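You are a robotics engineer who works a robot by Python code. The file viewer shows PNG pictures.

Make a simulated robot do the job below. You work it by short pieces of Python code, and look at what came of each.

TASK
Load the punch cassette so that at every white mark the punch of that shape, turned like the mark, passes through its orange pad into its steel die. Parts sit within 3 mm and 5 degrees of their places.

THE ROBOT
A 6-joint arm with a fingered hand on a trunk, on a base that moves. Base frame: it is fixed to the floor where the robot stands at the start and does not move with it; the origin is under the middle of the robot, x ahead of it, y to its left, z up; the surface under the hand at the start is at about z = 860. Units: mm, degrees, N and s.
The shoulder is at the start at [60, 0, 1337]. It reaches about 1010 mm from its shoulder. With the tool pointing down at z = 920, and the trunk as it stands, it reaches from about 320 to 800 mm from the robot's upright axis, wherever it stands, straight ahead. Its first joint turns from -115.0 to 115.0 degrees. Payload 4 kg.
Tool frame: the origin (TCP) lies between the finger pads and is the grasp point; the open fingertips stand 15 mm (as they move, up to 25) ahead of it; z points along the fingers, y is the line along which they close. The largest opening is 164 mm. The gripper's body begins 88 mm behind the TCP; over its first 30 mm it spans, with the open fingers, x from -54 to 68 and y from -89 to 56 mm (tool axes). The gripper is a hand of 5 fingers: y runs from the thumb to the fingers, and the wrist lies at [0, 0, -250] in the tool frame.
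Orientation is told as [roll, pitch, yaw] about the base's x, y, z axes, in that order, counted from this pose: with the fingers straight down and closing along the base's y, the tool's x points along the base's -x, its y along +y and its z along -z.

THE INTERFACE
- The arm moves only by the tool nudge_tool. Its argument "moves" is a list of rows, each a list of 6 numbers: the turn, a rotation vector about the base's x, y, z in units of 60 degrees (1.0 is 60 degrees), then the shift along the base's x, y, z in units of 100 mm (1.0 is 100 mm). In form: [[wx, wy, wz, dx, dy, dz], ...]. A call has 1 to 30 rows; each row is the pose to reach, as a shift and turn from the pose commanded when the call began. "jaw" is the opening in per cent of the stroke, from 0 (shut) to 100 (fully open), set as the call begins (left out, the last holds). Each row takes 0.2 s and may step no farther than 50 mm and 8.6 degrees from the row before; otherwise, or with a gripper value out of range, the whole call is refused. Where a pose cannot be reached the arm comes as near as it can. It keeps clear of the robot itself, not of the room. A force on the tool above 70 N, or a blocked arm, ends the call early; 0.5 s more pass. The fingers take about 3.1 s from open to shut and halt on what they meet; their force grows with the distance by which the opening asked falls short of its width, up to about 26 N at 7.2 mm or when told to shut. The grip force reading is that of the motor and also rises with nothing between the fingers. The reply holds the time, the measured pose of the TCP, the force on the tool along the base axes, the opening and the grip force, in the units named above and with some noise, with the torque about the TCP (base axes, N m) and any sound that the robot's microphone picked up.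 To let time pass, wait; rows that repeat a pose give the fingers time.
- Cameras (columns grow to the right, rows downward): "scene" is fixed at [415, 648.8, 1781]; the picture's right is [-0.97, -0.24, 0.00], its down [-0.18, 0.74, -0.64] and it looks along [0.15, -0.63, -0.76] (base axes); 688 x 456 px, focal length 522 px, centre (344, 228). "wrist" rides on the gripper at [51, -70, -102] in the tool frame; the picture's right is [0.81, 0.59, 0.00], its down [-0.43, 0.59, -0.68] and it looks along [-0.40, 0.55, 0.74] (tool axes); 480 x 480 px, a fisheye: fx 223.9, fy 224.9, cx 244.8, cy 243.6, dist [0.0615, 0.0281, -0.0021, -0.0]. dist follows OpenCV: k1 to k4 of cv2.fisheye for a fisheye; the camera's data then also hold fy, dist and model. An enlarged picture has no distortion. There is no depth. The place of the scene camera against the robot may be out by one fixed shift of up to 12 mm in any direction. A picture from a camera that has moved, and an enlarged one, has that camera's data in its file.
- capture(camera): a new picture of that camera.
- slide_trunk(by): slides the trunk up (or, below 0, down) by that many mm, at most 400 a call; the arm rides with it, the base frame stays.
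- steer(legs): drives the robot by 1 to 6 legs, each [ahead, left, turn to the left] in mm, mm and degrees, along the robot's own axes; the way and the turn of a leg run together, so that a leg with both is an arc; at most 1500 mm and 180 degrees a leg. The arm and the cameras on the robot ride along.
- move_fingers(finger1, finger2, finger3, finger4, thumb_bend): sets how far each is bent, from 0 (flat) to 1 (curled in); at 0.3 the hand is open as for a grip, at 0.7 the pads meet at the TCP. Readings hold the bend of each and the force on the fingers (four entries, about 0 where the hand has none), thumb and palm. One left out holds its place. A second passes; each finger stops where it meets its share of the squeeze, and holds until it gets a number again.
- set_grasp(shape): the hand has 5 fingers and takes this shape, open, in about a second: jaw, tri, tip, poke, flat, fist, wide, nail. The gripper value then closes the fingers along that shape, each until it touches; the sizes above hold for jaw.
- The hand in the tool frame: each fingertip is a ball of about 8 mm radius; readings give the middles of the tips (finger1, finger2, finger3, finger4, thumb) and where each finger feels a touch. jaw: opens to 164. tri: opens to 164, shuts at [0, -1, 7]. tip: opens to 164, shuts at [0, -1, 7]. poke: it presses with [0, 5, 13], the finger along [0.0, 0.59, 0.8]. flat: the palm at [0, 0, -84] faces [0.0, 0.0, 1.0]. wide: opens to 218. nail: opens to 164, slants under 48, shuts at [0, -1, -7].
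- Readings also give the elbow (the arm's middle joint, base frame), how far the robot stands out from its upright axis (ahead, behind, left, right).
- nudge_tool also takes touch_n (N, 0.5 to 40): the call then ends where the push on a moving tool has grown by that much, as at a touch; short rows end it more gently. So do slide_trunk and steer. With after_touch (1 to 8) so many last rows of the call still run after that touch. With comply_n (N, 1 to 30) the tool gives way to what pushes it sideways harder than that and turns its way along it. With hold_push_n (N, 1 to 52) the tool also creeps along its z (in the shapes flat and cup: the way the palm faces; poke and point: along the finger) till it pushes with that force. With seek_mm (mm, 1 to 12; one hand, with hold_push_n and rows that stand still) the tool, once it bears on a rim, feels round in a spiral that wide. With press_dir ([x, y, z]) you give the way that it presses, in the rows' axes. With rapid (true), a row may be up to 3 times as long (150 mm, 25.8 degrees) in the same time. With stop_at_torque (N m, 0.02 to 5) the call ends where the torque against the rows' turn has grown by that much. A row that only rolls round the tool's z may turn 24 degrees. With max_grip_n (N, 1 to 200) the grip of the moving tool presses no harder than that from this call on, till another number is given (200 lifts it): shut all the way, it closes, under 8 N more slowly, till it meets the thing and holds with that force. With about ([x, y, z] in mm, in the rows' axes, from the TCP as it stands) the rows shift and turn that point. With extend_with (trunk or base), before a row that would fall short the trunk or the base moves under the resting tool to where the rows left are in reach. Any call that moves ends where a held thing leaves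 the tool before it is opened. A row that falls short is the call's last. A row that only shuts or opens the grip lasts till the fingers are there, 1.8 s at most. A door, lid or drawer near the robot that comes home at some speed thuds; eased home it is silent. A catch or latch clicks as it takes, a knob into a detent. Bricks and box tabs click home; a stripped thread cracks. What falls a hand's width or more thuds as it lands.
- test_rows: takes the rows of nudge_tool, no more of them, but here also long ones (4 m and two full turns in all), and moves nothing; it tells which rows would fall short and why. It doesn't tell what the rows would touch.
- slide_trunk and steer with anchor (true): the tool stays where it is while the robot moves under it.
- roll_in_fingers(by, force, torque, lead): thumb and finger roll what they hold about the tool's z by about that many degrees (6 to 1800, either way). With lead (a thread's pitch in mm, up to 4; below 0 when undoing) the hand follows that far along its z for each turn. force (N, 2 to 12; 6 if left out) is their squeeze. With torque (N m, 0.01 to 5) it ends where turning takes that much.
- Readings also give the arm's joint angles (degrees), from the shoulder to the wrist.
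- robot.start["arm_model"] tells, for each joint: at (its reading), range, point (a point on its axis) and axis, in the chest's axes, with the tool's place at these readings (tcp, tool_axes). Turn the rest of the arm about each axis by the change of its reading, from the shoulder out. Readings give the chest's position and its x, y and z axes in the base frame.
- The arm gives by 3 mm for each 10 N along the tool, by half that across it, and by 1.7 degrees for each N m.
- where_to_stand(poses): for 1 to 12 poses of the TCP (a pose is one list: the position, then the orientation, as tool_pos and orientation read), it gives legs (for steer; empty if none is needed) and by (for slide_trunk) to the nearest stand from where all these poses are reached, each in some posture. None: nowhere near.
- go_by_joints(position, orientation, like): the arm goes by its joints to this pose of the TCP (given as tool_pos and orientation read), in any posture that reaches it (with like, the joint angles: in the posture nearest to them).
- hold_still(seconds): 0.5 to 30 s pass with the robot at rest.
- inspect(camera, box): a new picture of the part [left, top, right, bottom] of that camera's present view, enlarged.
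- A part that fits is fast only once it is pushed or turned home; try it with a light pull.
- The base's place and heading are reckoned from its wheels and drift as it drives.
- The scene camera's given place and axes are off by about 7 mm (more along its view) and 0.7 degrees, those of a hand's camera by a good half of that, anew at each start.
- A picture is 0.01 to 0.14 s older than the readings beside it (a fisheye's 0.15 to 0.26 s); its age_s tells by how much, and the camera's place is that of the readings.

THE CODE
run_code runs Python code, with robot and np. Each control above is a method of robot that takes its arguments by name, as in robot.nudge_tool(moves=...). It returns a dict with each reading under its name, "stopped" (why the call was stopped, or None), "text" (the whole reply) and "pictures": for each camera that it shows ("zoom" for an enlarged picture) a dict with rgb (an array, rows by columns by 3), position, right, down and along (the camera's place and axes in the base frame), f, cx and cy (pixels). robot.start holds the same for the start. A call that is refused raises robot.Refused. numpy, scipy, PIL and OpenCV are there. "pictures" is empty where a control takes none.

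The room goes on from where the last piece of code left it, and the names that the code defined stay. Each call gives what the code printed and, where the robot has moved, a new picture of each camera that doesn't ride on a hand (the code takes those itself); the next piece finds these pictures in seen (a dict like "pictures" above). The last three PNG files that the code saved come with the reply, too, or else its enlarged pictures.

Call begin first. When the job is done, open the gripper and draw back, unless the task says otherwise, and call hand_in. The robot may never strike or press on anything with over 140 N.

Request:
begin()

```text
The code runs in /workdir/runs/start0.
time: 0.0
tool_pos: [278.3, -392.6, 1105.1]
orientation: [0.0, 0.0, 0.1]
ft_force: [0.3, -0.2, -0.1]
moment: [0.04, 0.0, 0.01]
opening: 164.1
grasp_force: 0.1
shape: jaw
bend: [0.3, 0.3, 0.3, 0.3, 0.3]
finger forces: [0.1, 0.1, 0.0, 0.1, 0.0, 0.0]
fingertips: [[84.7, -27.9, 6.6], [52.6, 73.7, 6.6], [-53.2, 73.2, 6.6], [-85.1, -27.9, 7.2], [-0.8, -89.7, 6.8]]
joint angles: [61.0, 21.9, 0.0, 119.9, 0.0, 38.2, -151.0]
elbow: [142.2, -145.3, 1647.7]
trunk travel left (down, up): [-865.0, 125.0]
robot x, y, heading: [0.9, 2.6, -0.1]
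stands out: [375.0, 308.0, 308.0, 492.0]
chest position: [0.2, -0.6, 1336.2]
chest axes: [[1.0, 0.0, -0.0005], [0.0, 1.0, 0.0006], [0.0005, -0.0006, 1.0]]
at 0 s; pictures: scene
```

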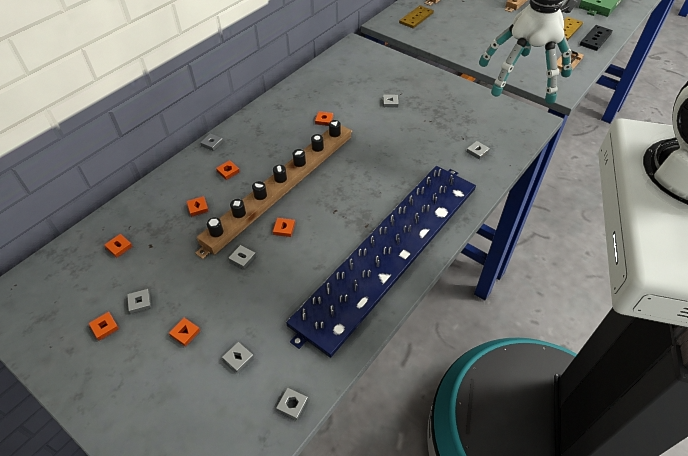

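```python
print(robot.start.keys())
print(robot.start['arm_model'])
print({k:v for k,v in robot.start['pictures']['scene'].items() if k!='rgb'})
from PIL import Image
import cv2
def save(p,n): Image.fromarray(p['rgb'] if isinstance(p,dict) else p).save(n)
r=robot.inspect(camera='scene',box=[280,220,420,360]); save(r['pictures']['zoom'],'a.png'); print(r['text']); print({k:v for k,v in r['pictures']['zoom'].items() if k!='rgb'}, r['pictures']['zoom']['rgb'].shape)
r=robot.inspect(camera='scene',box=[360,150,500,290]); save(r['pictures']['zoom'],'b.png')
r=robot.inspect(camera='scene',box=[180,100,360,280]); save(r['pictures']['zoom'],'c.png')
```

```text
dict_keys(['stopped', 'text', 'time', 'tool_pos', 'orientation', 'ft_force', 'moment', 'opening', 'grasp_force', 'shape', 'bend', 'finger forces', 'fingertips', 'joint angles', 'elbow', 'trunk travel left (down, up)', 'robot x, y, heading', 'stands out', 'chest position', 'chest axes', 'pictures', 'arm_model'])
{'at': [60.99, 21.93, 0.0, 119.92, -0.01, 38.15, -150.97], 'range': [[-112.0, 112.0], [-18.0, 155.0], [0.0, 0.0], [2.0, 147.0], [-164.0, 164.0], [-81.0, 81.0], [-172.0, 172.0]], 'point': [[59.4, 0.8, -99.6], [59.4, 0.8, 0.4], [78.5, -33.7, 98.6], [140.7, -145.8, 313.2], [194.3, -242.5, 235.6], [276.8, -391.2, 19.5], [276.8, -391.2, -50.5]], 'axis': [[0.0005, -0.0006, -1.0], [0.8745, 0.485, 0.0001], [0.0, 0.0, 0.0], [0.8745, 0.485, 0.0001], [0.3, -0.5407, -0.7859], [0.8744, 0.4852, 0.0], [0.0003, -0.0006, -1.0]], 'slides': [False, False, False, False, False, False, False], 'tcp': [276.9, -391.3, -230.5], 'tool_axes': [[-1.0, 0.0, -0.0003], [0.0, 1.0, -0.0006], [0.0003, -0.0006, -1.0]]}
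{'position': array([ 415. ,  648.8, 1781. ]), 'right': array([-0.9708, -0.2399,  0.    ]), 'down': array([-0.1835,  0.7425, -0.6442]), 'along': array([ 0.1546, -0.6253, -0.7649]), 'f': 522.5, 'cx': 344.0, 'cy': 228.0, 'age_s': 0.089}
3.26 times; it has an f, cx and cy of its own
{'position': array([ 415. ,  648.8, 1781. ]), 'right': array([-0.9708, -0.2399,  0.    ]), 'down': array([-0.1835,  0.7425, -0.6442]), 'along': array([ 0.1546, -0.6253, -0.7649]), 'f': 1701.8, 'cx': 324.5, 'cy': 26.1, 'age_s': 0.089} (456, 688, 3)
at 0 s; pictures: a.png, b.png, c.png
```

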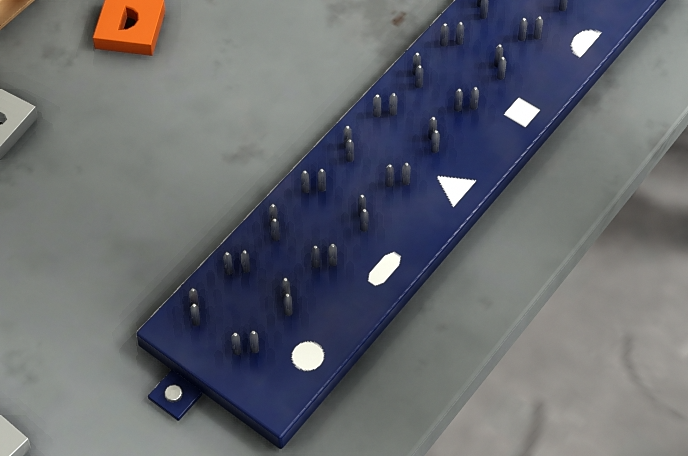

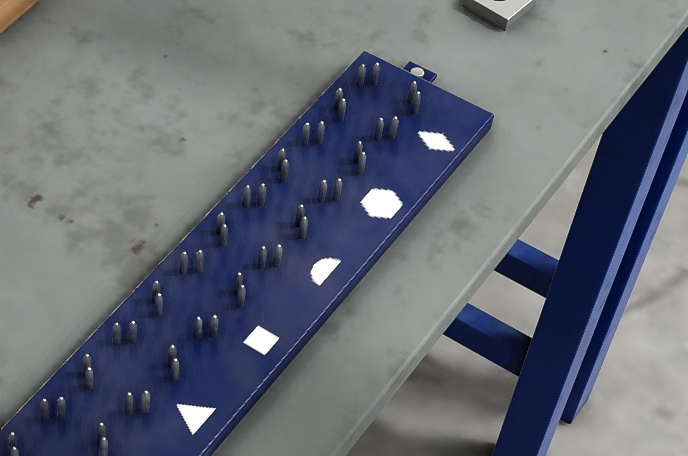

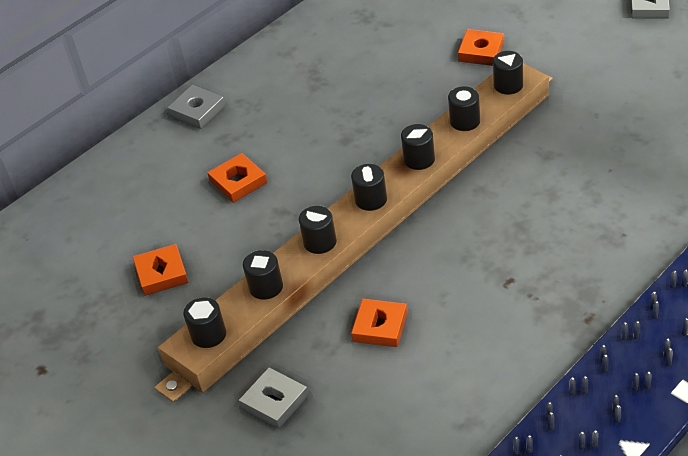

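```python
def zoom(cam,box):
    return robot.inspect(camera=cam,box=[int(b) for b in box])['pictures']['zoom']
parts={'a':(391,100),'b':(477,149),'c':(324,118),'d':(211,141),'e':(228,169),'f':(197,205),'g':(118,244),'h':(284,227),'i':(242,256),'j':(138,300),'k':(103,325),'l':(185,331),'m':(238,356),'n':(292,403)}
tiles=[]
Z={}
for k,(u,v) in parts.items():
    z=zoom('scene',[u-38,v-38,u+38,v+38]); Z[k]=z
    im=z['rgb']; h,w=im.shape[:2]
    t=im[h//2-140:h//2+140,w//2-140:w//2+140].copy()
    cv2.putText(t,k,(5,25),0,1,(255,255,0),2)
    tiles.append(t)
tiles.append(np.zeros_like(tiles[0]))
save(np.vstack([np.hstack(tiles[i:i+5]) for i in range(0,15,5)]),'a.png')
z=zoom('scene',[280,275,380,351]); save(z,'b.png')
z=zoom('scene',[190,170,300,246]); save(z,'c.png')
```

```text
at 0 s; pictures: a.png, b.png, c.png
```

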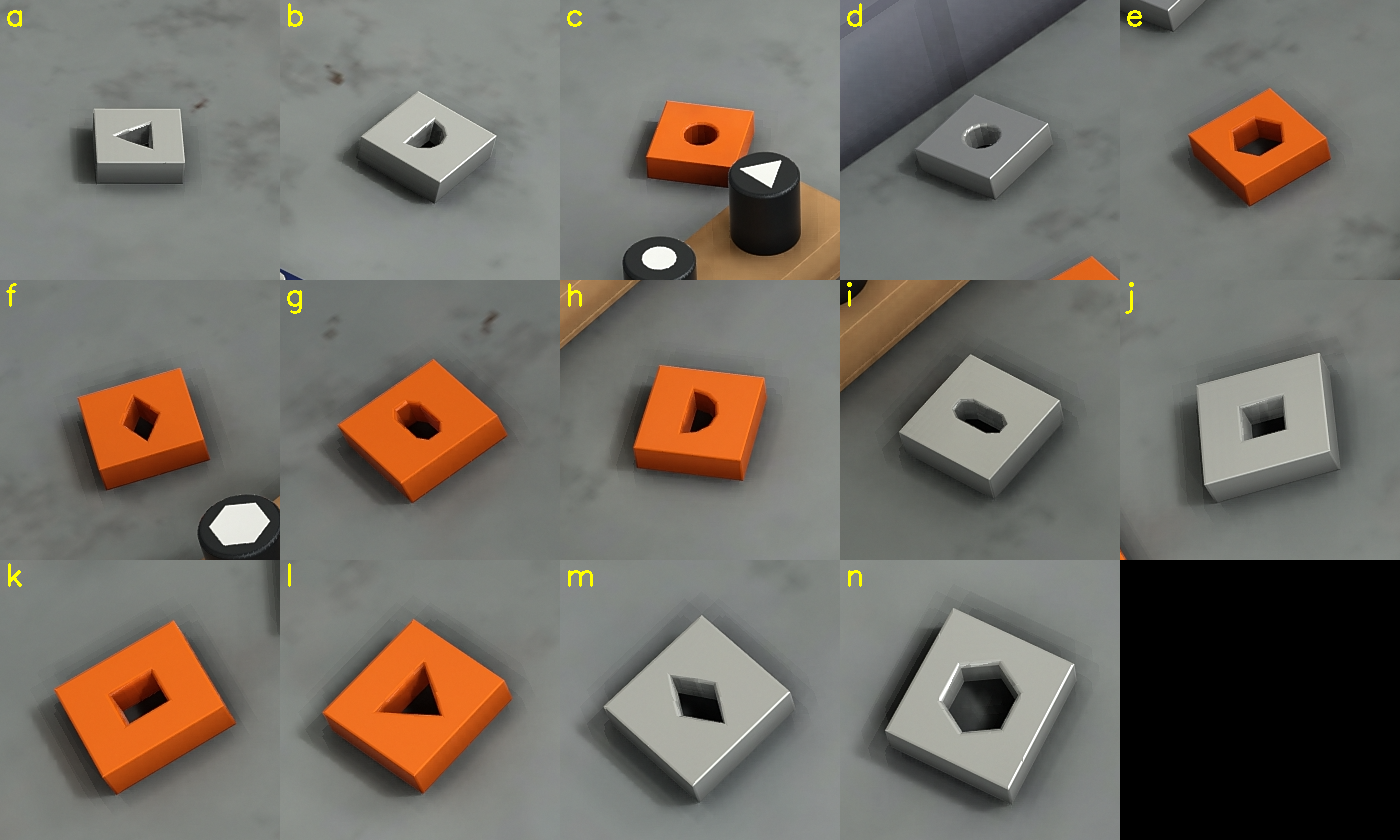

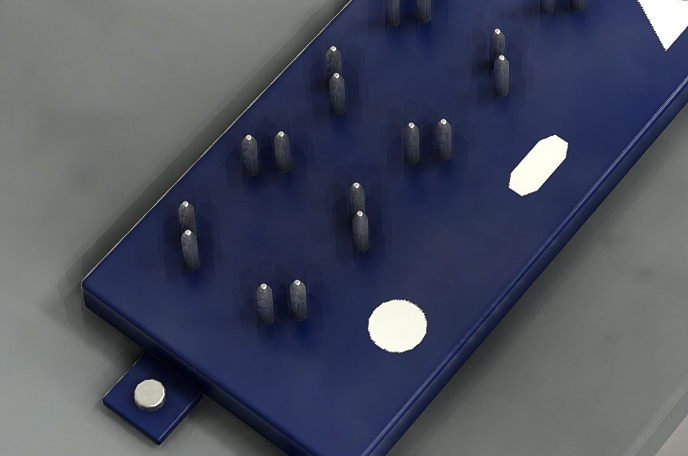

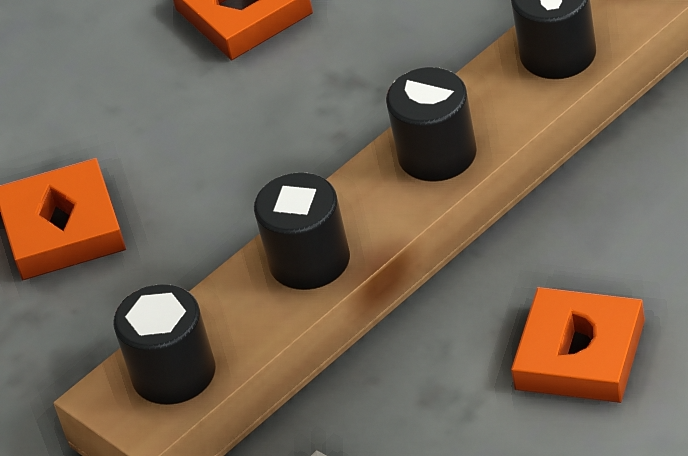

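```python
def ray(p,u,v):
    u=np.asarray(u,float);v=np.asarray(v,float)
    if p.get('dist') is not None and p.get('model') is not None:
        K=np.array([[p['f'],0,p['cx']],[0,p.get('fy',p['f']),p['cy']],[0,0,1]])
        pts=cv2.fisheye.undistortPoints(np.stack([u,v],-1).reshape(-1,1,2),K,np.array(p['dist'],float)).reshape(u.shape+(2,))
        x,y=pts[...,0],pts[...,1]
    else:
        x=(u-p['cx'])/p['f']; y=(v-p['cy'])/p.get('fy',p['f'])
    return x[...,None]*p['right']+y[...,None]*p['down']+p['along']
def bp(p,u,v,z):
    d=ray(p,u,v); t=(z-p['position'][2])/d[...,2]
    return p['position']+d*t[...,None]
def proj(p,P):
    P=np.asarray(P,float); d=P-p['position']
    x=d@p['right'];y=d@p['down'];z=d@p['along']
    if p.get('dist') is not None and p.get('model') is not None:
        r=np.hypot(x,y)+1e-9; th=np.arctan2(r,z); k=p['dist']
        td=th*(1+k[0]*th**2+k[1]*th**4+k[2]*th**6+k[3]*th**8)
        return np.stack([p['cx']+p['f']*td*x/r,p['cy']+p.get('fy',p['f'])*td*y/r],-1)
    return np.stack([p['cx']+p['f']*x/z,p['cy']+p.get('fy',p['f'])*y/z],-1)
def top(p,c,z,half,s):
    # picture up=+x, picture left=+y ; s px per mm
    hx,hy=(half,half) if np.isscalar(half) else half
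    xs=c[0]+hx-np.arange(int(2*hx*s))/s; ys=c[1]+hy-np.arange(int(2*hy*s))/s
    X,Y=np.meshgrid(xs,ys,indexing='ij')
    uv=proj(p,np.stack([X,Y,np.full_like(X,z)],-1)).astype(np.float32)
    return cv2.remap(p['rgb'],uv[...,0],uv[...,1],cv2.INTER_CUBIC)
S0=robot.start['pictures']['scene']
for k,(u,v) in parts.items(): print(k,bp(S0,u,v,870).round(0))
for n,(u,v) in dict(c1=(287,322),c2=(331,352),c3=(476,185),c4=(437,166)).items(): print(n,bp(S0,u,v,875).round(0))
for n,(u,v) in dict(t1=(300,452),t2=(563,118),t3=(355,33),t4=(0,277)).items(): print(n,bp(S0,u,v,860).round(0))
im=top(S0,(600,50),870,(450,650),1.0)
save(im,'a.png')
w=robot.capture(camera='wrist')['pictures']['wrist']; save(w,'b.png'); print({k:v for k,v in w.items() if k!='rgb'})
```

```text
a [ 583. -595.  870.]
b [ 327. -441.  870.]
c [ 749. -469.  870.]
d [1014. -304.  870.]
e [ 929. -214.  870.]
f [954. -82. 870.]
g [1076.   70.  870.]
h [733. -66. 870.]
i [796.  35. 870.]
j [961. 192. 870.]
k [1000.  261.  870.]
l [838. 234. 870.]
m [718. 259. 870.]
n [591. 321. 870.]
c1 [649. 170. 875.]
c2 [548. 211. 875.]
c3 [ 319. -302.  875.]
c4 [ 420. -346.  875.]
t1 [554. 395. 860.]
t2 [ 102. -642.  860.]
t3 [ 771. -945.  860.]
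t4 [1282.  205.  860.]
{'position': array([ 227. , -462.4, 1207. ]), 'right': array([-8.090e-01,  5.877e-01,  1.000e-04]), 'down': array([0.432 , 0.5946, 0.6781]), 'along': array([ 0.3986,  0.5486, -0.735 ]), 'f': 223.9, 'cx': 244.8, 'cy': 243.6, 'fy': 224.9, 'dist': array([ 0.0615,  0.0281, -0.0021, -0.    ]), 'model': 'fisheye', 'age_s': 0.22}
at 0 s; pictures: a.png, b.png
```

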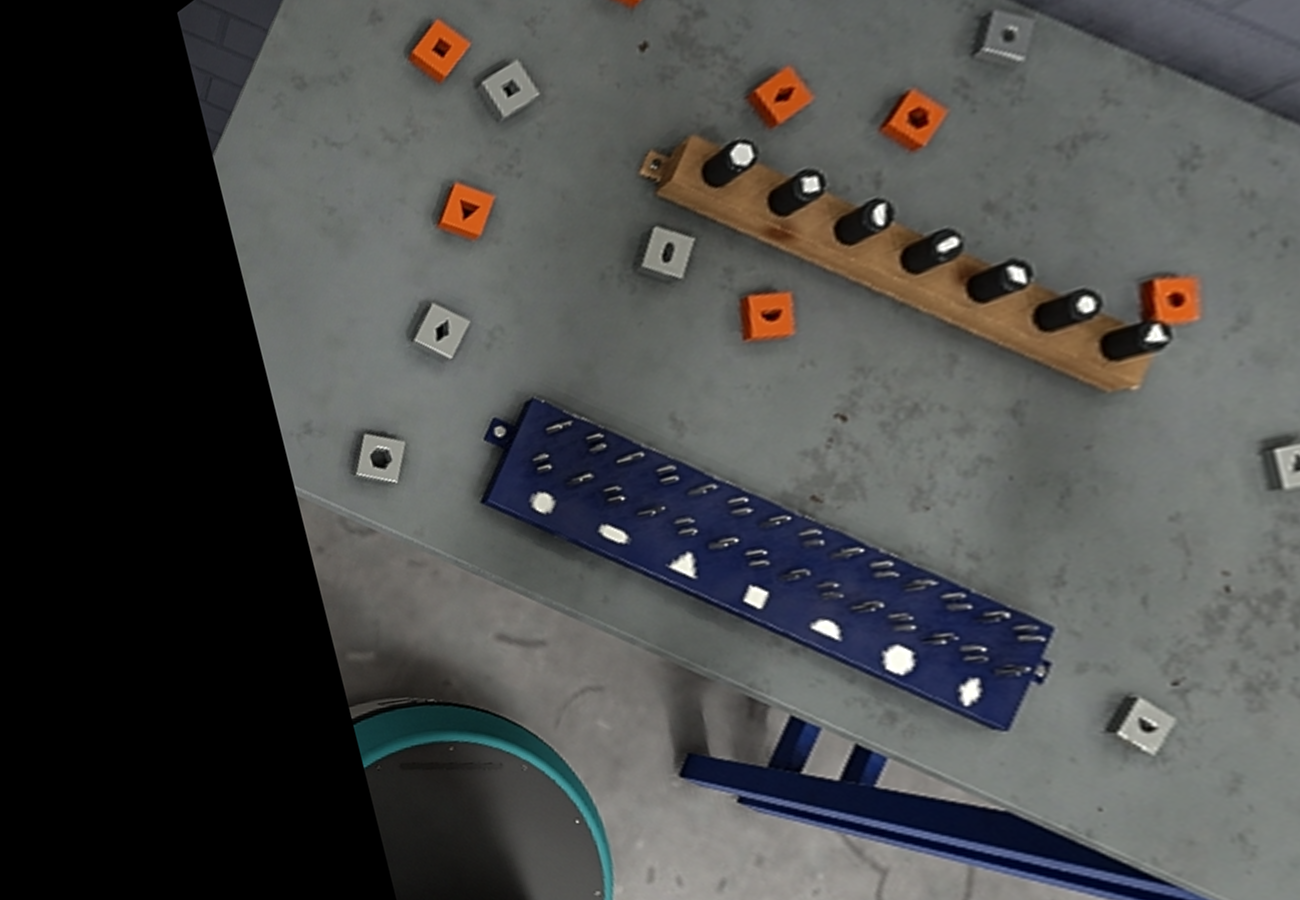

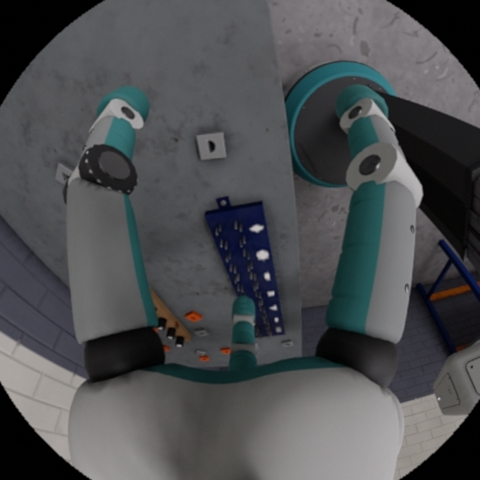

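```python
import datetime
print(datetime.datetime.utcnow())
for sh in ['tri','tip','nail']:
    r=robot.set_grasp(shape=sh); print(sh,r['opening'],r['fingertips'],r['bend'])
    for j in [50,35,25,10]:
        r=robot.nudge_tool(moves=[[0]*6]*3,jaw=j); print(j,r['opening'],r['fingertips'],r['time'])
        if j==25:
            w=robot.capture(camera='wrist')['pictures']['wrist']; save(w,sh+'.png')
print(r['text']); print(r['pictures'].keys())
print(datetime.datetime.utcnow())
```

```text
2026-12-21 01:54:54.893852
tri 164.1 [[111.4, -36.9, -10.8], [52.6, 73.7, 6.6], [-53.2, 73.2, 6.6], [-111.6, -37.2, -11.6], [-0.8, -89.7, 6.8]] [0.0, 0.3, 0.3, 0.0, 0.25]
50 81.7 [[110.9, -36.6, -9.1], [29.6, 39.9, 6.5], [-29.4, 40.7, 7.3], [-111.3, -36.6, -8.9], [-0.7, -48.9, 6.4]] 4.0
35 57.2 [[110.9, -36.6, -9.1], [21.0, 30.4, 6.4], [-20.7, 29.4, 7.1], [-111.3, -36.6, -8.9], [-0.6, -36.6, 6.3]] 5.9
25 41.2 [[111.5, -37.1, -11.4], [17.5, 23.2, 6.0], [-16.8, 22.8, 5.7], [-112.9, -36.7, -10.4], [0.3, -27.7, 6.7]] 7.3
10 15.6 [[110.6, -35.7, -8.9], [8.8, 12.3, 6.4], [-8.8, 11.8, 7.0], [-111.4, -35.7, -8.9], [0.1, -16.0, 7.4]] 8.9
tip 155.1 [[112.6, -35.8, -9.9], [52.3, 71.0, 8.0], [-52.1, 70.7, 7.7], [-111.3, -35.5, -10.0], [0.0, -88.9, 6.8]] [0.0, 0.31, 0.31, 0.0, 0.32]
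50 81.7 [[111.7, -36.8, -10.0], [29.1, 38.6, 7.2], [-29.6, 38.8, 7.1], [-110.6, -35.8, -8.1], [0.1, -48.8, 5.4]] 12.4
35 56.2 [[110.4, -35.0, -9.3], [22.0, 30.0, 7.0], [-22.0, 29.7, 7.2], [-111.7, -36.6, -10.9], [0.1, -36.1, 7.2]] 14.2
25 40.4 [[112.6, -37.3, -10.7], [16.2, 22.0, 5.3], [-16.3, 22.4, 6.1], [-112.6, -37.7, -11.0], [-0.5, -27.9, 6.4]] 15.7
10 15.9 [[112.3, -36.0, -9.7], [9.0, 11.3, 7.1], [-8.8, 12.2, 5.9], [-112.0, -35.8, -10.2], [-0.1, -14.2, 4.7]] 17.6
nail 158.3 [[113.1, -36.3, -10.9], [51.3, 70.6, 8.2], [-50.4, 69.9, 8.0], [-111.9, -36.5, -10.5], [0.1, -89.2, 7.2]] [0.0, 0.31, 0.31, 0.0, 0.31]
50 81.5 [[111.7, -36.0, -10.6], [28.4, 39.3, 7.0], [-29.4, 38.8, 7.0], [-112.3, -36.5, -9.7], [0.1, -48.6, 6.9]] 20.9
35 57.5 [[111.7, -36.0, -10.6], [21.3, 29.7, -1.8], [-22.0, 30.3, -1.9], [-110.9, -35.9, -10.1], [-0.3, -37.2, -2.7]] 22.6
25 40.7 [[109.2, -36.2, -6.6], [17.1, 23.7, -7.8], [-16.4, 23.5, -8.2], [-110.4, -35.6, -8.5], [-0.3, -27.4, -7.1]] 24.4
10 16.2 [[111.1, -35.7, -10.6], [9.1, 13.2, -7.4], [-9.7, 13.1, -6.4], [-111.2, -36.6, -10.0], [-0.5, -15.6, -8.1]] 26.4
time: 26.4
tool_pos: [277.3, -393.0, 1107.1]
orientation: [0.1, 0.1, 0.1]
ft_force: [0.5, 0.4, 0.0]
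mean force: [0.17, -0.12, -0.12]
moment: [0.0, 0.01, 0.03]
opening: 16.2
grasp_force: 0.0
shape: nail
bend: [0.0, 0.72, 0.72, 0.0, 0.6]
finger forces: [0.0, 0.0, 0.0, 0.0, 0.0, 0.0]
fingertips: [[111.1, -35.7, -10.6], [9.1, 13.2, -7.4], [-9.7, 13.1, -6.4], [-111.2, -36.6, -10.0], [-0.5, -15.6, -8.1]]
joint angles: [61.0, 21.8, 0.0, 120.0, 0.0, 38.3, -151.0]
elbow: [141.7, -144.1, 1649.2]
joints allow a turn about the tool's z of: [320.0, -20.0]
trunk travel left (down, up): [-865.0, 125.0]
robot x, y, heading: [0.9, 2.6, -0.1]
stands out: [402.0, 308.0, 308.0, 489.0]
chest position: [0.2, -0.6, 1336.2]
chest axes: [[1.0, 0.0, -0.0005], [0.0, 1.0, 0.0006], [0.0005, -0.0006, 1.0]]
dict_keys([])
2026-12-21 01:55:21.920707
at 26 s; pictures: scene, tri.png, tip.png, nail.png
```

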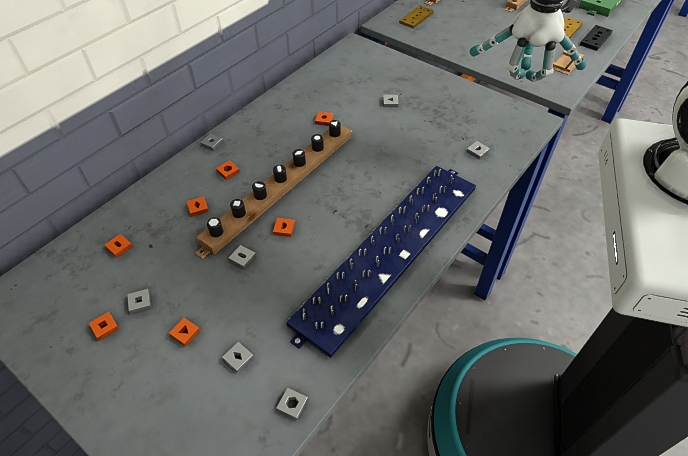

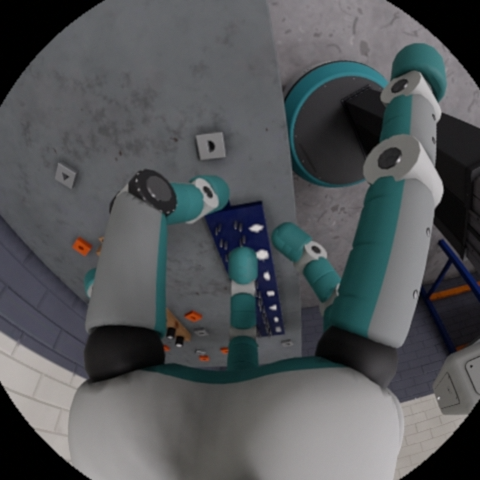

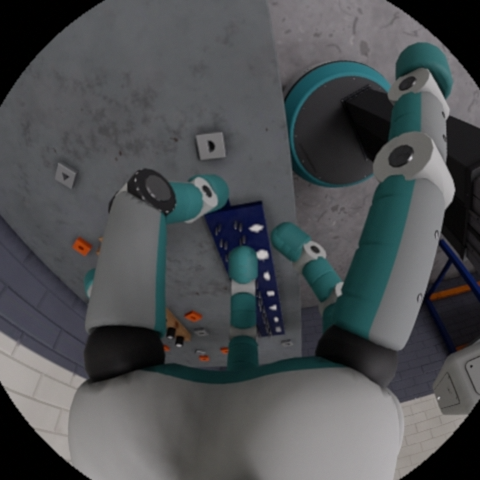

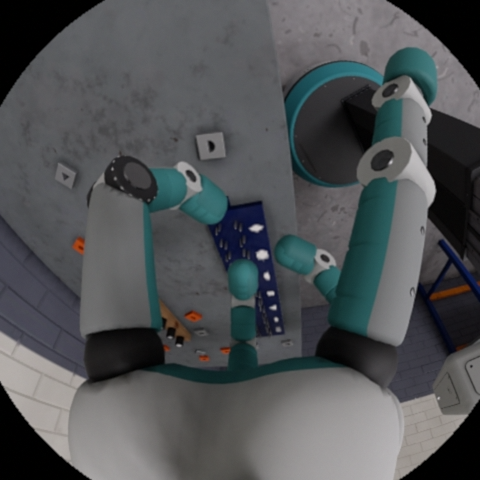

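```python
r=robot.set_grasp(shape='tri')
S=robot.capture(camera='scene')['pictures']['scene']
z=zoom('scene',[400,100,688,456]); save(z,'a.png')
for n,(u,v,zz) in dict(ct1=(613,120,1200),ct2=(630,272,1200),leg=(482,297,0),b1=(430,420,250),b2=(520,340,250),le=(0,357,860),le2=(88,455,860)).items(): print(n,bp(S,u,v,zz).round(0))
for z_ in [200,250,300,350]:
    print(z_,[bp(S,u,v,z_).round(0) for u,v in [(559,376),(434,420),(520,340),(612,310)]])
print(robot.where_to_stand(poses=[[1014,-304,880,0,0,-24]])['text'])
print(robot.where_to_stand(poses=[[1076,70,880,0,0,-24]])['text'])
```

```text
ct1 [ 132. -181. 1200.]
ct2 [ 137.  157. 1200.]
leg [ 151. -589.    0.]
b1 [304.  50. 250.]
b2 [  56. -279.  250.]
le [1161.  366.  860.]
le2 [900. 486. 860.]
200 [array([ -80., -208.,  200.]), array([289.,  27., 200.]), array([  44., -309.,  200.]), array([-264., -505.,  200.])]
250 [array([ -65., -181.,  250.]), array([293.,  47., 250.]), array([  56., -279.,  250.]), array([-243., -468.,  250.])]
300 [array([ -49., -154.,  300.]), array([297.,  67., 300.]), array([  68., -248.,  300.]), array([-221., -432.,  300.])]
350 [array([ -33., -127.,  350.]), array([301.,  86., 350.]), array([  79., -218.,  350.]), array([-200., -395.,  350.])]
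legs: [[375.0, 0.0, 0.0], [0.0, 0.0, -15.0]]
by: -200.0
legs: [[450.0, 225.0, 0.0], [0.0, 0.0, -15.0]]
by: -100.0
at 27 s; pictures: scene, a.png
```

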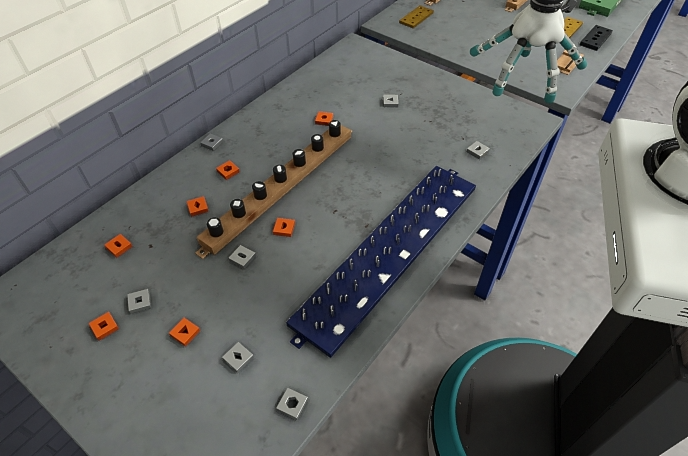

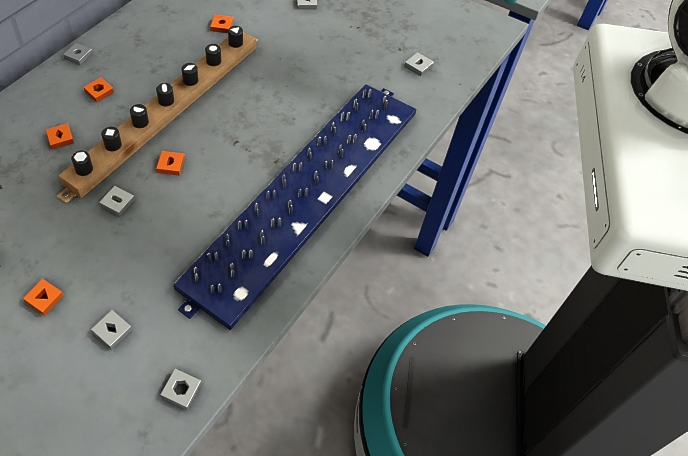

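```python
from scipy.spatial.transform import Rotation as Rot
R0=np.diag([-1.,1,-1])
def o2R(o): return Rot.from_euler('xyz',o,degrees=True).as_matrix()@R0
def R2o(R): return Rot.from_matrix(R@R0).as_euler('xyz',degrees=True)
def Rz(a): return Rot.from_euler('z',a,degrees=True).as_matrix()
def wrap(a,p=360): return (a+p/2)%p-p/2
def brief(r):
    print('t',r['time'],'pos',r['tool_pos'],'ori',r['orientation'],'F',r['ft_force'],'open',r['opening'],'gf',r['grasp_force'],'stop',r['stopped'])
r=robot.steer(legs=[[148,87,0],[0,0,-24]]); print(r['text'])
P=[]
for i in range(8):
    r=robot.hold_still(seconds=0.5); P.append(r['tool_pos']+r['orientation'] if isinstance(r['tool_pos'],list) else np.r_[r['tool_pos'],r['orientation']])
P=np.array(P); print(P.mean(0),P.std(0))
```

```text
time: 30.1
tool_pos: [243.2, -384.2, 1105.8]
orientation: [0.0, 0.0, -24.1]
ft_force: [-0.2, -0.8, -0.1]
moment: [-0.04, 0.01, 0.0]
opening: 162.7
grasp_force: 0.0
shape: tri
bend: [0.0, 0.3, 0.3, 0.0, 0.31]
finger forces: [0.2, 0.0, 0.0, 0.1, 0.1, 0.0]
fingertips: [[111.1, -35.0, -10.5], [53.1, 72.9, 7.1], [-53.4, 72.6, 6.5], [-111.2, -36.6, -10.0], [-0.7, -90.0, 6.2]]
joint angles: [61.0, 21.8, 0.0, 120.0, 0.1, 38.3, -151.1]
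elbow: [216.2, -107.0, 1650.4]
trunk travel left (down, up): [-865.0, 125.0]
robot x, y, heading: [148.4, 87.2, -24.0]
stands out: [402.0, 331.0, 308.0, 491.0]
chest position: [150.3, 86.0, 1337.7]
chest axes: [[0.9133, -0.4074, -0.0004], [0.4074, 0.9133, 0.0006], [0.0001, -0.0008, 1.0]]
[ 2.436e+02 -3.846e+02  1.106e+03  1.000e-01  0.000e+00 -2.410e+01] [2.84217094e-14 5.68434189e-14 0.00000000e+00 1.38777878e-17
 0.00000000e+00 3.55271368e-15]
at 34 s; pictures: scene
```

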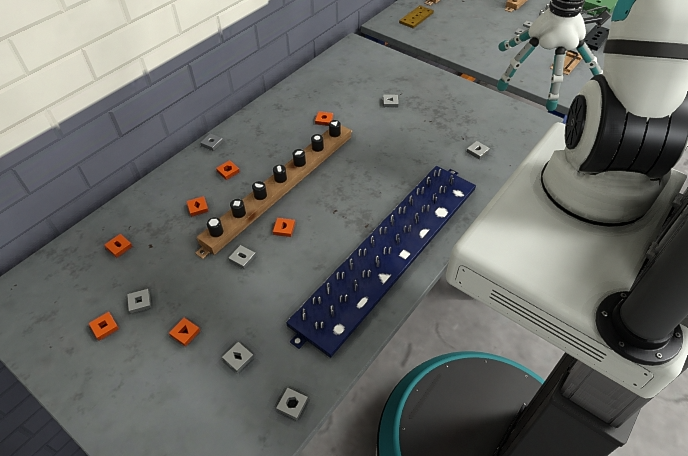

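```python
LAST=r
def upd(r):
    global LAST
    if 'tool_pos' in r: LAST=r
    return r
def cur(): return np.array(LAST['tool_pos'],float), o2R(LAST['orientation'])
def rows_for(dp,rv,step=40,astep=7.5,ease=True):
    dp=np.asarray(dp,float); rv=np.asarray(rv,float)
    n=max(1,int(np.ceil(max(np.linalg.norm(dp)/step,np.linalg.norm(rv)/astep))))
    return [list(np.r_[rv*(i/n)/60,dp*(i/n)/100]) for i in range(1,n+1)]
def rel(dp,rv=(0,0,0),step=40,astep=7.5,hold=0,**kw):
    dp=np.asarray(dp,float); rv=np.asarray(rv,float)
    n=max(1,int(np.ceil(max(np.linalg.norm(dp)/step,np.linalg.norm(rv)/astep))))
    k=int(np.ceil(n/(30-hold)))
    for i in range(k):
        rows=rows_for(dp/k,rv/k,step,astep)
        if i==k-1: rows+= [rows[-1]]*hold
        r=upd(robot.nudge_tool(moves=[[float(x) for x in q] for q in rows],**kw))
        if r['stopped']: print('STOP:',r['stopped']); break
    return r
def azim(p):
    b=LAST['robot x, y, heading']; a=np.degrees(np.arctan2(p[1]-b[1],p[0]-b[0])); return b[2]+wrap(a-b[2])
def unwrap_yaw(yaw,p):
    c=azim(p)-90; return c+wrap(yaw-c)
def goto(p,yaw=None,R=None,**kw):
    p0,Rc=cur(); p=np.asarray(p,float)
    if R is None and yaw is None: yaw=LAST['orientation'][2]
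    if R is None:
        y0=unwrap_yaw(LAST['orientation'][2],p0); y1=unwrap_yaw(yaw,p)
        if abs(y1-y0)>150:
            mid=(y0+y1)/2
            rel((p-p0)/2,[0,0,mid-y0],**kw); p0,Rc=cur()
        R=o2R([0,0,yaw])
    rv=Rot.from_matrix(R@Rc.T).as_rotvec(degrees=True)
    r=rel(p-p0,rv,**kw)
    e=np.linalg.norm(np.array(r['tool_pos'])-p)
    if e>4: print('goto off by',(np.array(r['tool_pos'])-p).round(1))
    return r
def wcap():
    w=robot.capture(camera='wrist')['pictures']['wrist']; return w
r=goto([470,-100,1020],-114); brief(r); print(r['joint angles'])
w=wcap(); save(w,'a.png')
z=zoom('wrist',[150,100,340,290]); save(z,'b.png'); print({k:v for k,v in z.items() if k!='rgb'})
```

```text
t 37.6 pos [470.7, -99.9, 1019.9] ori [-0.1, 0.0, -113.9] F [0.6, 0.2, 0.2] open 164.1 gf 0.0 stop None
[7.6, 21.6, 0.0, 143.3, 0.0, 15.1, -7.7]
{'position': array([ 427. ,  -24.5, 1122.8]), 'right': array([8.648e-01, 5.021e-01, 6.000e-04]), 'down': array([ 0.3692, -0.6366,  0.6771]), 'along': array([ 0.3403, -0.5853, -0.7359]), 'f': 478.5, 'cx': 239.1, 'cy': 368.0, 'age_s': 0.204}
at 38 s; pictures: scene, a.png, b.png
```

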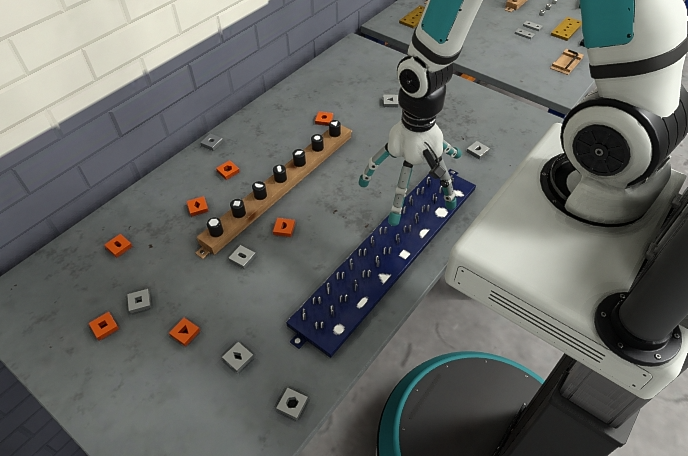

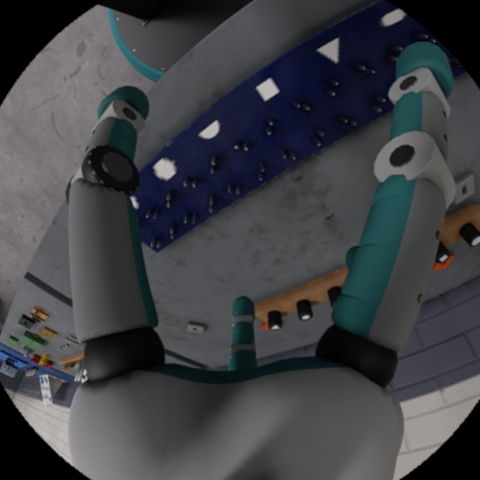

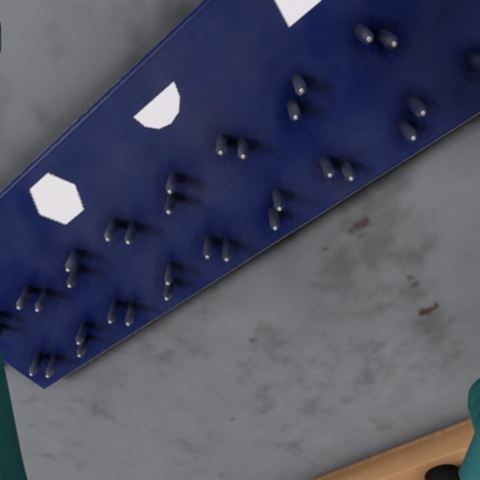

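```python
def look(P,half,w=None):
    w=w or wcap()
    P=np.asarray(P,float)
    pts=np.array([P+[half*np.cos(a),half*np.sin(a),0] for a in np.arange(0,6.28,0.5)])
    uv=proj(w,pts); lo=uv.min(0); hi=uv.max(0); c=(lo+hi)/2; s=max((hi-lo).max()/2,30)
    box=np.clip([c[0]-s,c[1]-s,c[0]+s,c[1]+s],0,480)
    z=zoom('wrist',box.round()); z['tool']=cur()
    return z
# approximate marks
marks0={}
for n,(u,v) in dict(circ=(339,329),obl=(362,303),tri=(384,279),sq=(404,254),D=(425,233),hex=(441,213),dia=(458,193)).items():
    marks0[n]=bp(S0,u,v,875); print(n,marks0[n].round(1))
CAL=[]
def calview(p,yaw):
    r=goto(p,yaw); robot.hold_still(seconds=0.5); upd(robot.hold_still(seconds=0.5))
    w=wcap(); w['tool']=cur()
    zs={}
    for n,m in marks0.items():
        uv=proj(w,m)
        if 150<uv[0]<350 and 30<uv[1]<290: zs[n]=look(m,30,w)
    CAL.append((w,zs)); print(p,yaw,list(zs), LAST['joint angles'])
    return w
w=calview([520,-50,980],-114)
z=look([510,-60,880],55); save(z,'a.png'); save(top(z,(510,-60),880,60,7),'b.png')
pos,R=cur(); print(R.T@(w['position']-pos), R.T@w['right'],R.T@w['down'],R.T@w['along'])
```

```text
circ [545.8 160.4 875. ]
obl [515.2  91.9 875. ]
tri [483.3  23.6 875. ]
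sq [453.6 -51.4 875. ]
D [ 417.8 -121.3  875. ]
hex [ 390.3 -190.1  875. ]
dia [ 358.6 -264.3  875. ]
[520, -50, 980] -114 ['tri', 'sq'] [-4.1, 30.9, 0.0, 137.7, 0.0, 11.3, 4.1]
[  50.9755047   -69.84087572 -101.4       ] [8.08742186e-01 5.88178924e-01 3.00000000e-04] [-0.43264876  0.59522193 -0.6771    ] [-0.39846073  0.547477    0.7358    ]
at 40 s; pictures: scene, a.png, b.png
```

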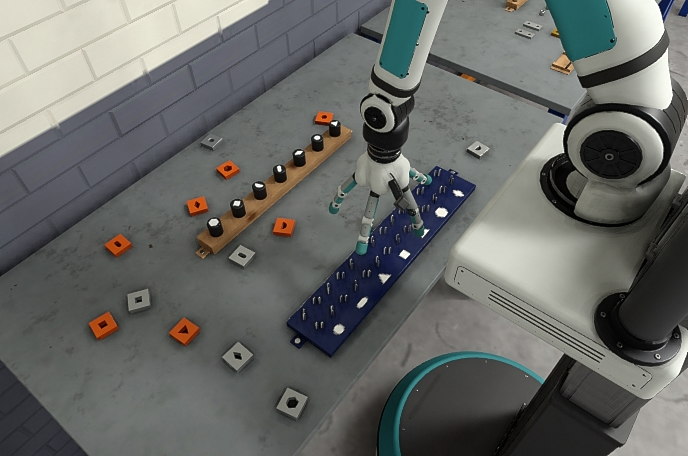

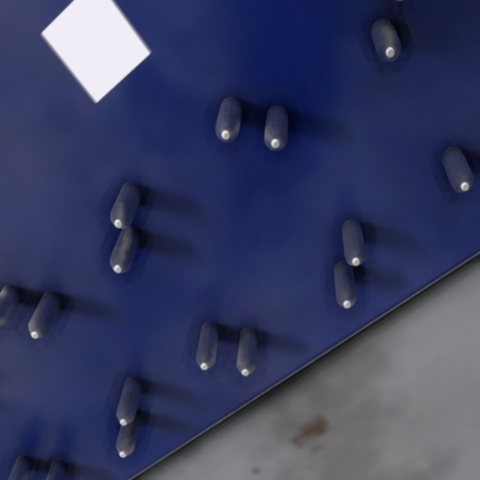

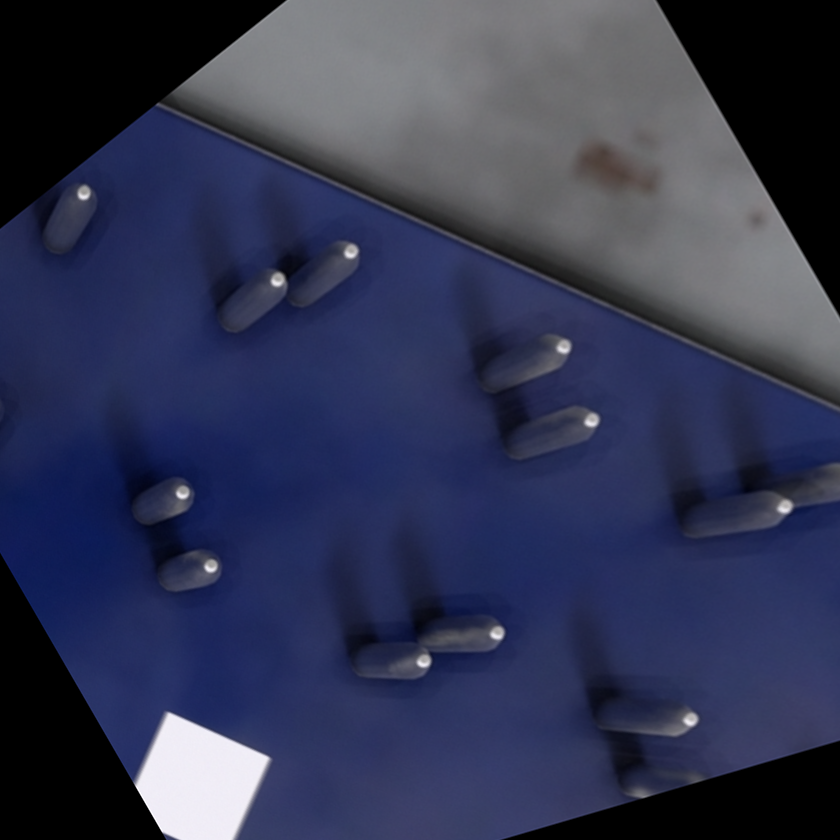

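```python
V=[]
C0=np.array([505.,-62,890])
def calv(p,yaw,R=None):
    r=goto(p,yaw,R=R); upd(robot.hold_still(seconds=0.5))
    w=wcap(); z=look(C0,50,w); V.append(z); print(len(V)-1,r['tool_pos'],r['orientation'],r['joint angles'][-1])
for yaw,dz,off in [(-114,0,(0,0)),(-69,0,(0,0)),(-24,0,(0,0)),(21,0,(0,0)),(21,50,(-20,20)),(-24,-35,(0,0)),(-114,-35,(0,0)),(-114,50,(20,-20)),(-159,0,(0,0)),(-204,0,(0,0)),(-204,-35,(0,0)),(-249,0,(0,0)),(-249,50,(0,20))]:
    calv([C0[0]+off[0],C0[1]+off[1],975+dz],yaw)
def montage(ims,nc,name=None):
    h=max(i.shape[0] for i in ims); w=max(i.shape[1] for i in ims)
    ims=[np.pad(i,((0,h-i.shape[0]),(0,w-i.shape[1]),(0,0))) for i in ims]
    while len(ims)%nc: ims.append(np.zeros_like(ims[0]))
    m=np.vstack([np.hstack(ims[i:i+nc]) for i in range(0,len(ims),nc)])
    if name: save(m,name)
    return m
montage([top(z,C0,895,50,3) for z in V],5,'a.png')
```

```text
0 [503.5, -61.1, 974.9] [0.0, 0.1, -113.9] 0.8
1 [504.6, -62.0, 975.8] [-0.1, 0.1, -69.0] -44.3
2 [506.2, -61.8, 972.8] [-0.1, 0.2, -24.1] -88.2
3 [504.2, -61.8, 975.2] [0.3, 0.3, 21.2] -134.2
4 [484.4, -43.9, 1027.3] [0.0, -0.2, 21.0] -132.6
5 [504.8, -62.0, 938.9] [0.0, 0.0, -24.1] -89.1
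6 [505.5, -60.9, 940.0] [-0.4, -0.2, -114.0] 2.8
7 [524.3, -81.3, 1024.4] [-0.1, 0.0, -114.1] -0.5
8 [504.7, -62.4, 975.5] [0.3, 0.0, -159.1] 47.0
9 [505.1, -62.3, 975.2] [0.1, 0.0, 155.9] 92.5
10 [506.0, -61.2, 939.3] [-0.4, -0.1, 155.7] 86.5
11 [504.5, -63.5, 975.5] [0.1, 0.2, 111.3] 137.1
12 [504.9, -41.5, 1024.7] [0.1, -0.1, 110.9] 139.3
at 65 s; pictures: scene, a.png
```

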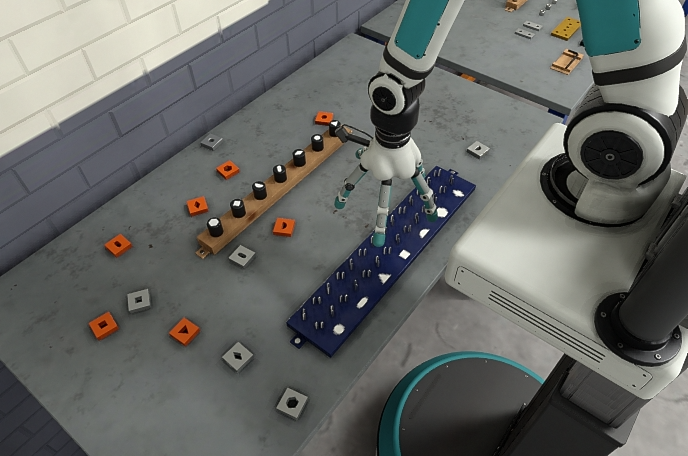

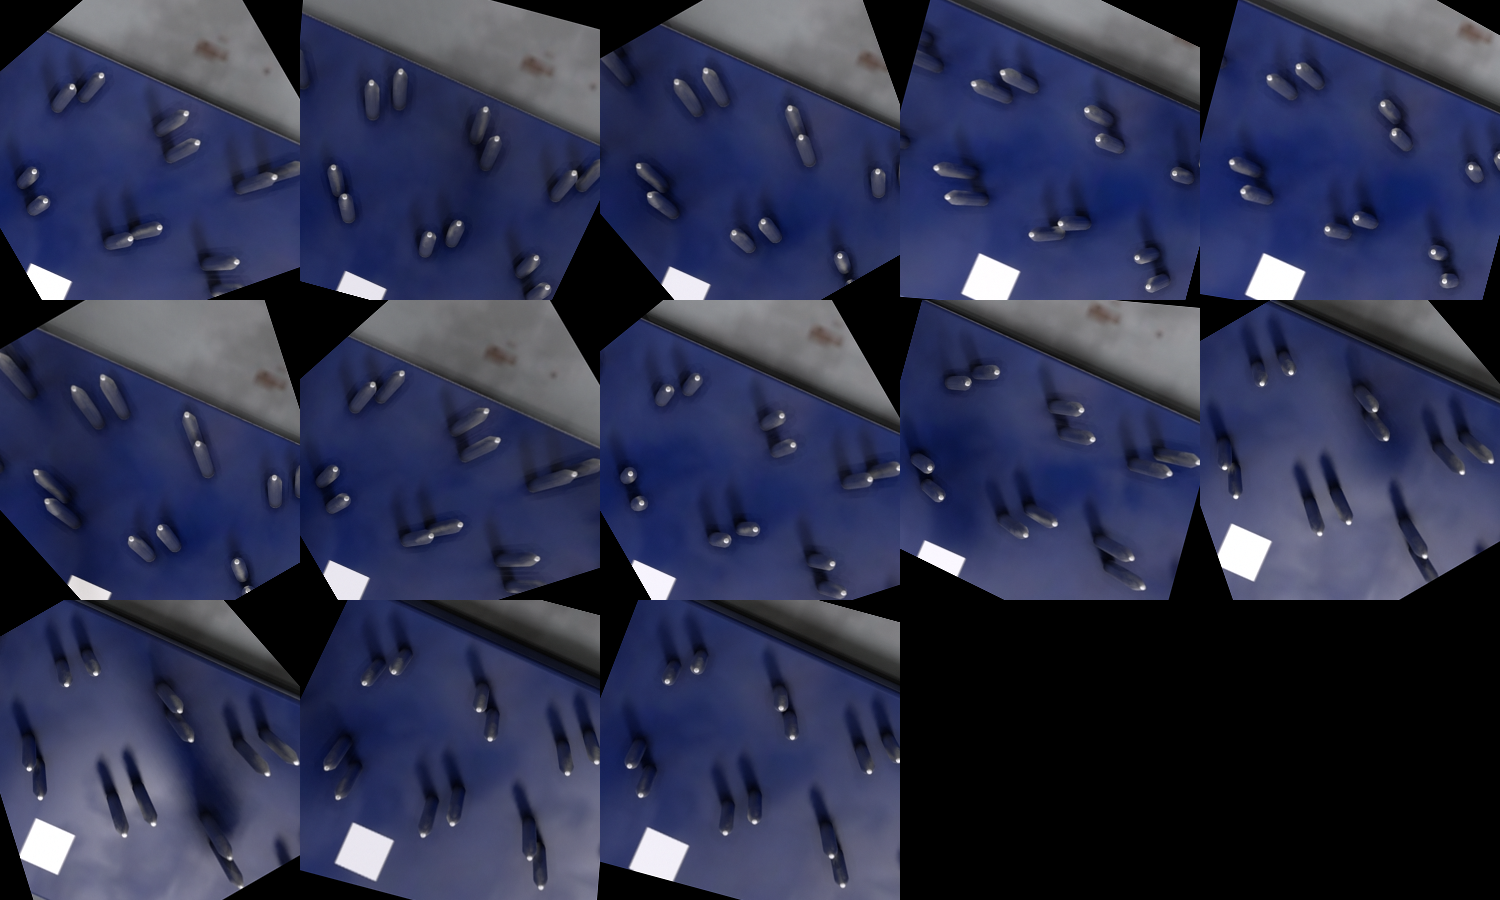

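```python
from scipy import ndimage as ndi
from scipy.optimize import least_squares
def untop(c,half,s,rc):
    rc=np.asarray(rc,float); return np.stack([c[0]+half-rc[...,0]/s,c[1]+half-rc[...,1]/s],-1)
def find_tips(z,c,zz,half=50,s=6):
    im=top(z,c,zz,half,s).astype(float); g=im[...,:2].mean(-1)
    d=ndi.gaussian_filter(g,0.45*s)-ndi.gaussian_filter(g,1.2*s)
    mx=(d==ndi.maximum_filter(d,int(3*s)))&(d>14)
    white=ndi.binary_dilation(ndi.binary_opening(g>170,np.ones((int(3*s),int(3*s)))),iterations=int(2.5*s))
    blk=ndi.binary_dilation(im.sum(-1)==0,iterations=int(2*s))
    out=[]
    for r_,c_ in zip(*np.nonzero(mx&~white&~blk)):
        k=int(s*1.0)
        if r_<k or c_<k or r_>=g.shape[0]-k or c_>=g.shape[1]-k: continue
        p=d[r_-k:r_+k+1,c_-k:c_+k+1]; p=np.clip(p-0.5*d[r_,c_],0,None)
        cm=np.array(ndi.center_of_mass(p))+[r_-k,c_-k]
        out.append(np.r_[untop(c,half,s,cm),d[r_,c_]])
    return np.array(out).reshape(-1,3)
def station_model(c,ang,a=17,b=24.3):
    q=np.array([(a,b),(b,a),(b,-a),(a,-b),(-a,-b),(-b,-a),(-b,a),(-a,b)])
    return q@Rz(ang)[:2,:2].T+np.asarray(c)[:2]
def match_station(T,c,ang,rad=15):
    M=station_model(c,ang); best=None
    for t in T:
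        for m in M:
            d=t[:2]-m
            if np.linalg.norm(d)>rad: continue
            D=np.linalg.norm((M+d)[:,None]-T[None,:,:2],axis=-1); sc=np.minimum(D.min(1),3).sum()
            if best is None or sc<best[0]: best=(sc,D)
    D=best[1]
    return [(i,T[D[i].argmin(),:2]) for i in range(8) if D[i].min()<3]
OBS=[]
for vi,z in enumerate(V):
    T=find_tips(z,C0,895); m=match_station(T,(503,-50),-24)
    print(vi,len(T),len(m),np.mean([q for _,q in m],0).round(1))
    for i,q in m: OBS.append((vi,i,proj(z,np.r_[q,895])))
def corr(z,he,dv=None):
    # he: camera shift(3, tool axes) and rotation vector (3, deg, tool axes)
    R=z['tool'][1]; q=dict(z)
    dR=R@Rot.from_rotvec(he[3:6],degrees=True).as_matrix()@R.T
    q['position']=z['position']+R@he[:3]
    if dv is not None:
        d2=Rot.from_rotvec(dv[3:],degrees=True).as_matrix(); dR=d2@dR
        q['position']=z['tool'][0]+dv[:3]+d2@(q['position']-z['tool'][0])
    for k in ['right','down','along']: q[k]=dR@z[k]
    return q
def res(x):
    he=x[:6]; P=x[6:30].reshape(8,3); dv=x[30:].reshape(-1,6)
    cs=[corr(z,he,dv[i]) for i,z in enumerate(V)]
    e=[(proj(cs[vi],P[i])-uv)/0.7 for vi,i,uv in OBS]
    return np.r_[np.ravel(e),(dv/[.5,.5,.5,.1,.1,.1]).ravel(),he/[4,4,4,.5,.5,.5]]
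x0=np.r_[np.zeros(6),np.c_[station_model((503,-50),-24),np.full(8,895)].ravel(),np.zeros(6*len(V))]
sol=least_squares(res,x0,loss='soft_l1'); x=sol.x
print('he',x[:6].round(2)); P=x[6:30].reshape(8,3); print(P.round(2),P.mean(0)); print(x[30:].reshape(-1,6).round(2)); print('rms px',np.sqrt(np.mean(res(x)[:2*len(OBS)]**2))*.7)
cov=np.linalg.inv(sol.jac.T@sol.jac); print(np.sqrt(np.diag(cov))[:9].round(2))
print(((P[:,:2]-P.mean(0)[:2])@Rz(-24)[:2,:2]).round(2))
```

```text
0 14 5 [509.3 -41.8]
1 15 6 [506.7 -58.2]
2 15 2 [529.5 -42.3]
3 16 3 [524.3 -53.5]
4 15 3 [490.6 -39. ]
5 15 2 [511.9 -76. ]
6 16 3 [517.6 -34.8]
7 12 3 [513.8 -34.9]
8 14 4 [511.5 -31.5]
9 21 3 [490.9 -44.7]
10 18 2 [513.3 -73.6]
11 12 5 [495.3 -40.8]
12 11 4 [521.9 -56.6]
he [-2.97  3.52 -0.03  0.29  0.83  0.09]
[[526.97 -35.7  898.05]
 [530.53 -45.18 898.1 ]
 [517.8  -73.09 897.45]
 [508.48 -76.62 897.63]
 [478.61 -64.45 894.22]
 [477.29 -54.79 897.87]
 [489.61 -26.79 897.7 ]
 [497.69 -23.26 895.25]] [503.37107579 -49.98709593 897.03415525]
[[ 0.03  0.74  0.07  0.02 -0.   -0.04]
 [-0.98 -0.49  0.21  0.    0.02  0.02]
 [-0.03  1.2   0.15  0.03 -0.    0.01]
 [ 1.53  1.03  0.06  0.01 -0.02  0.04]
 [-0.44 -0.14 -1.05 -0.03  0.04 -0.01]
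 [ 1.16 -0.21  0.19 -0.01 -0.01  0.  ]
 [ 0.03  0.96 -0.59  0.01  0.01 -0.03]
 [ 0.03 -0.61  0.02 -0.04 -0.   -0.02]
 [-0.83  0.38  0.24  0.02  0.01 -0.03]
 [-8.7  -1.13 -0.18 -0.01  0.02  0.01]
 [ 0.31 -0.38  0.   -0.01 -0.01  0.  ]
 [ 0.58 -0.69  0.21 -0.02 -0.01  0.05]
 [ 0.06  0.17 -0.09  0.02 -0.01  0.01]]
rms px 3.2531311008965056
[1.59 1.5  3.99 0.32 0.41 0.46 0.38 0.38 4.47]
[[ 15.75  22.65]
 [ 22.86  15.44]
 [ 22.58 -15.23]
 [ 15.5  -22.26]
 [-16.74 -23.29]
 [-21.87 -15.  ]
 [-22.    15.6 ]
 [-16.06  22.1 ]]
at 65 s; pictures: none, as the robot has not moved
```

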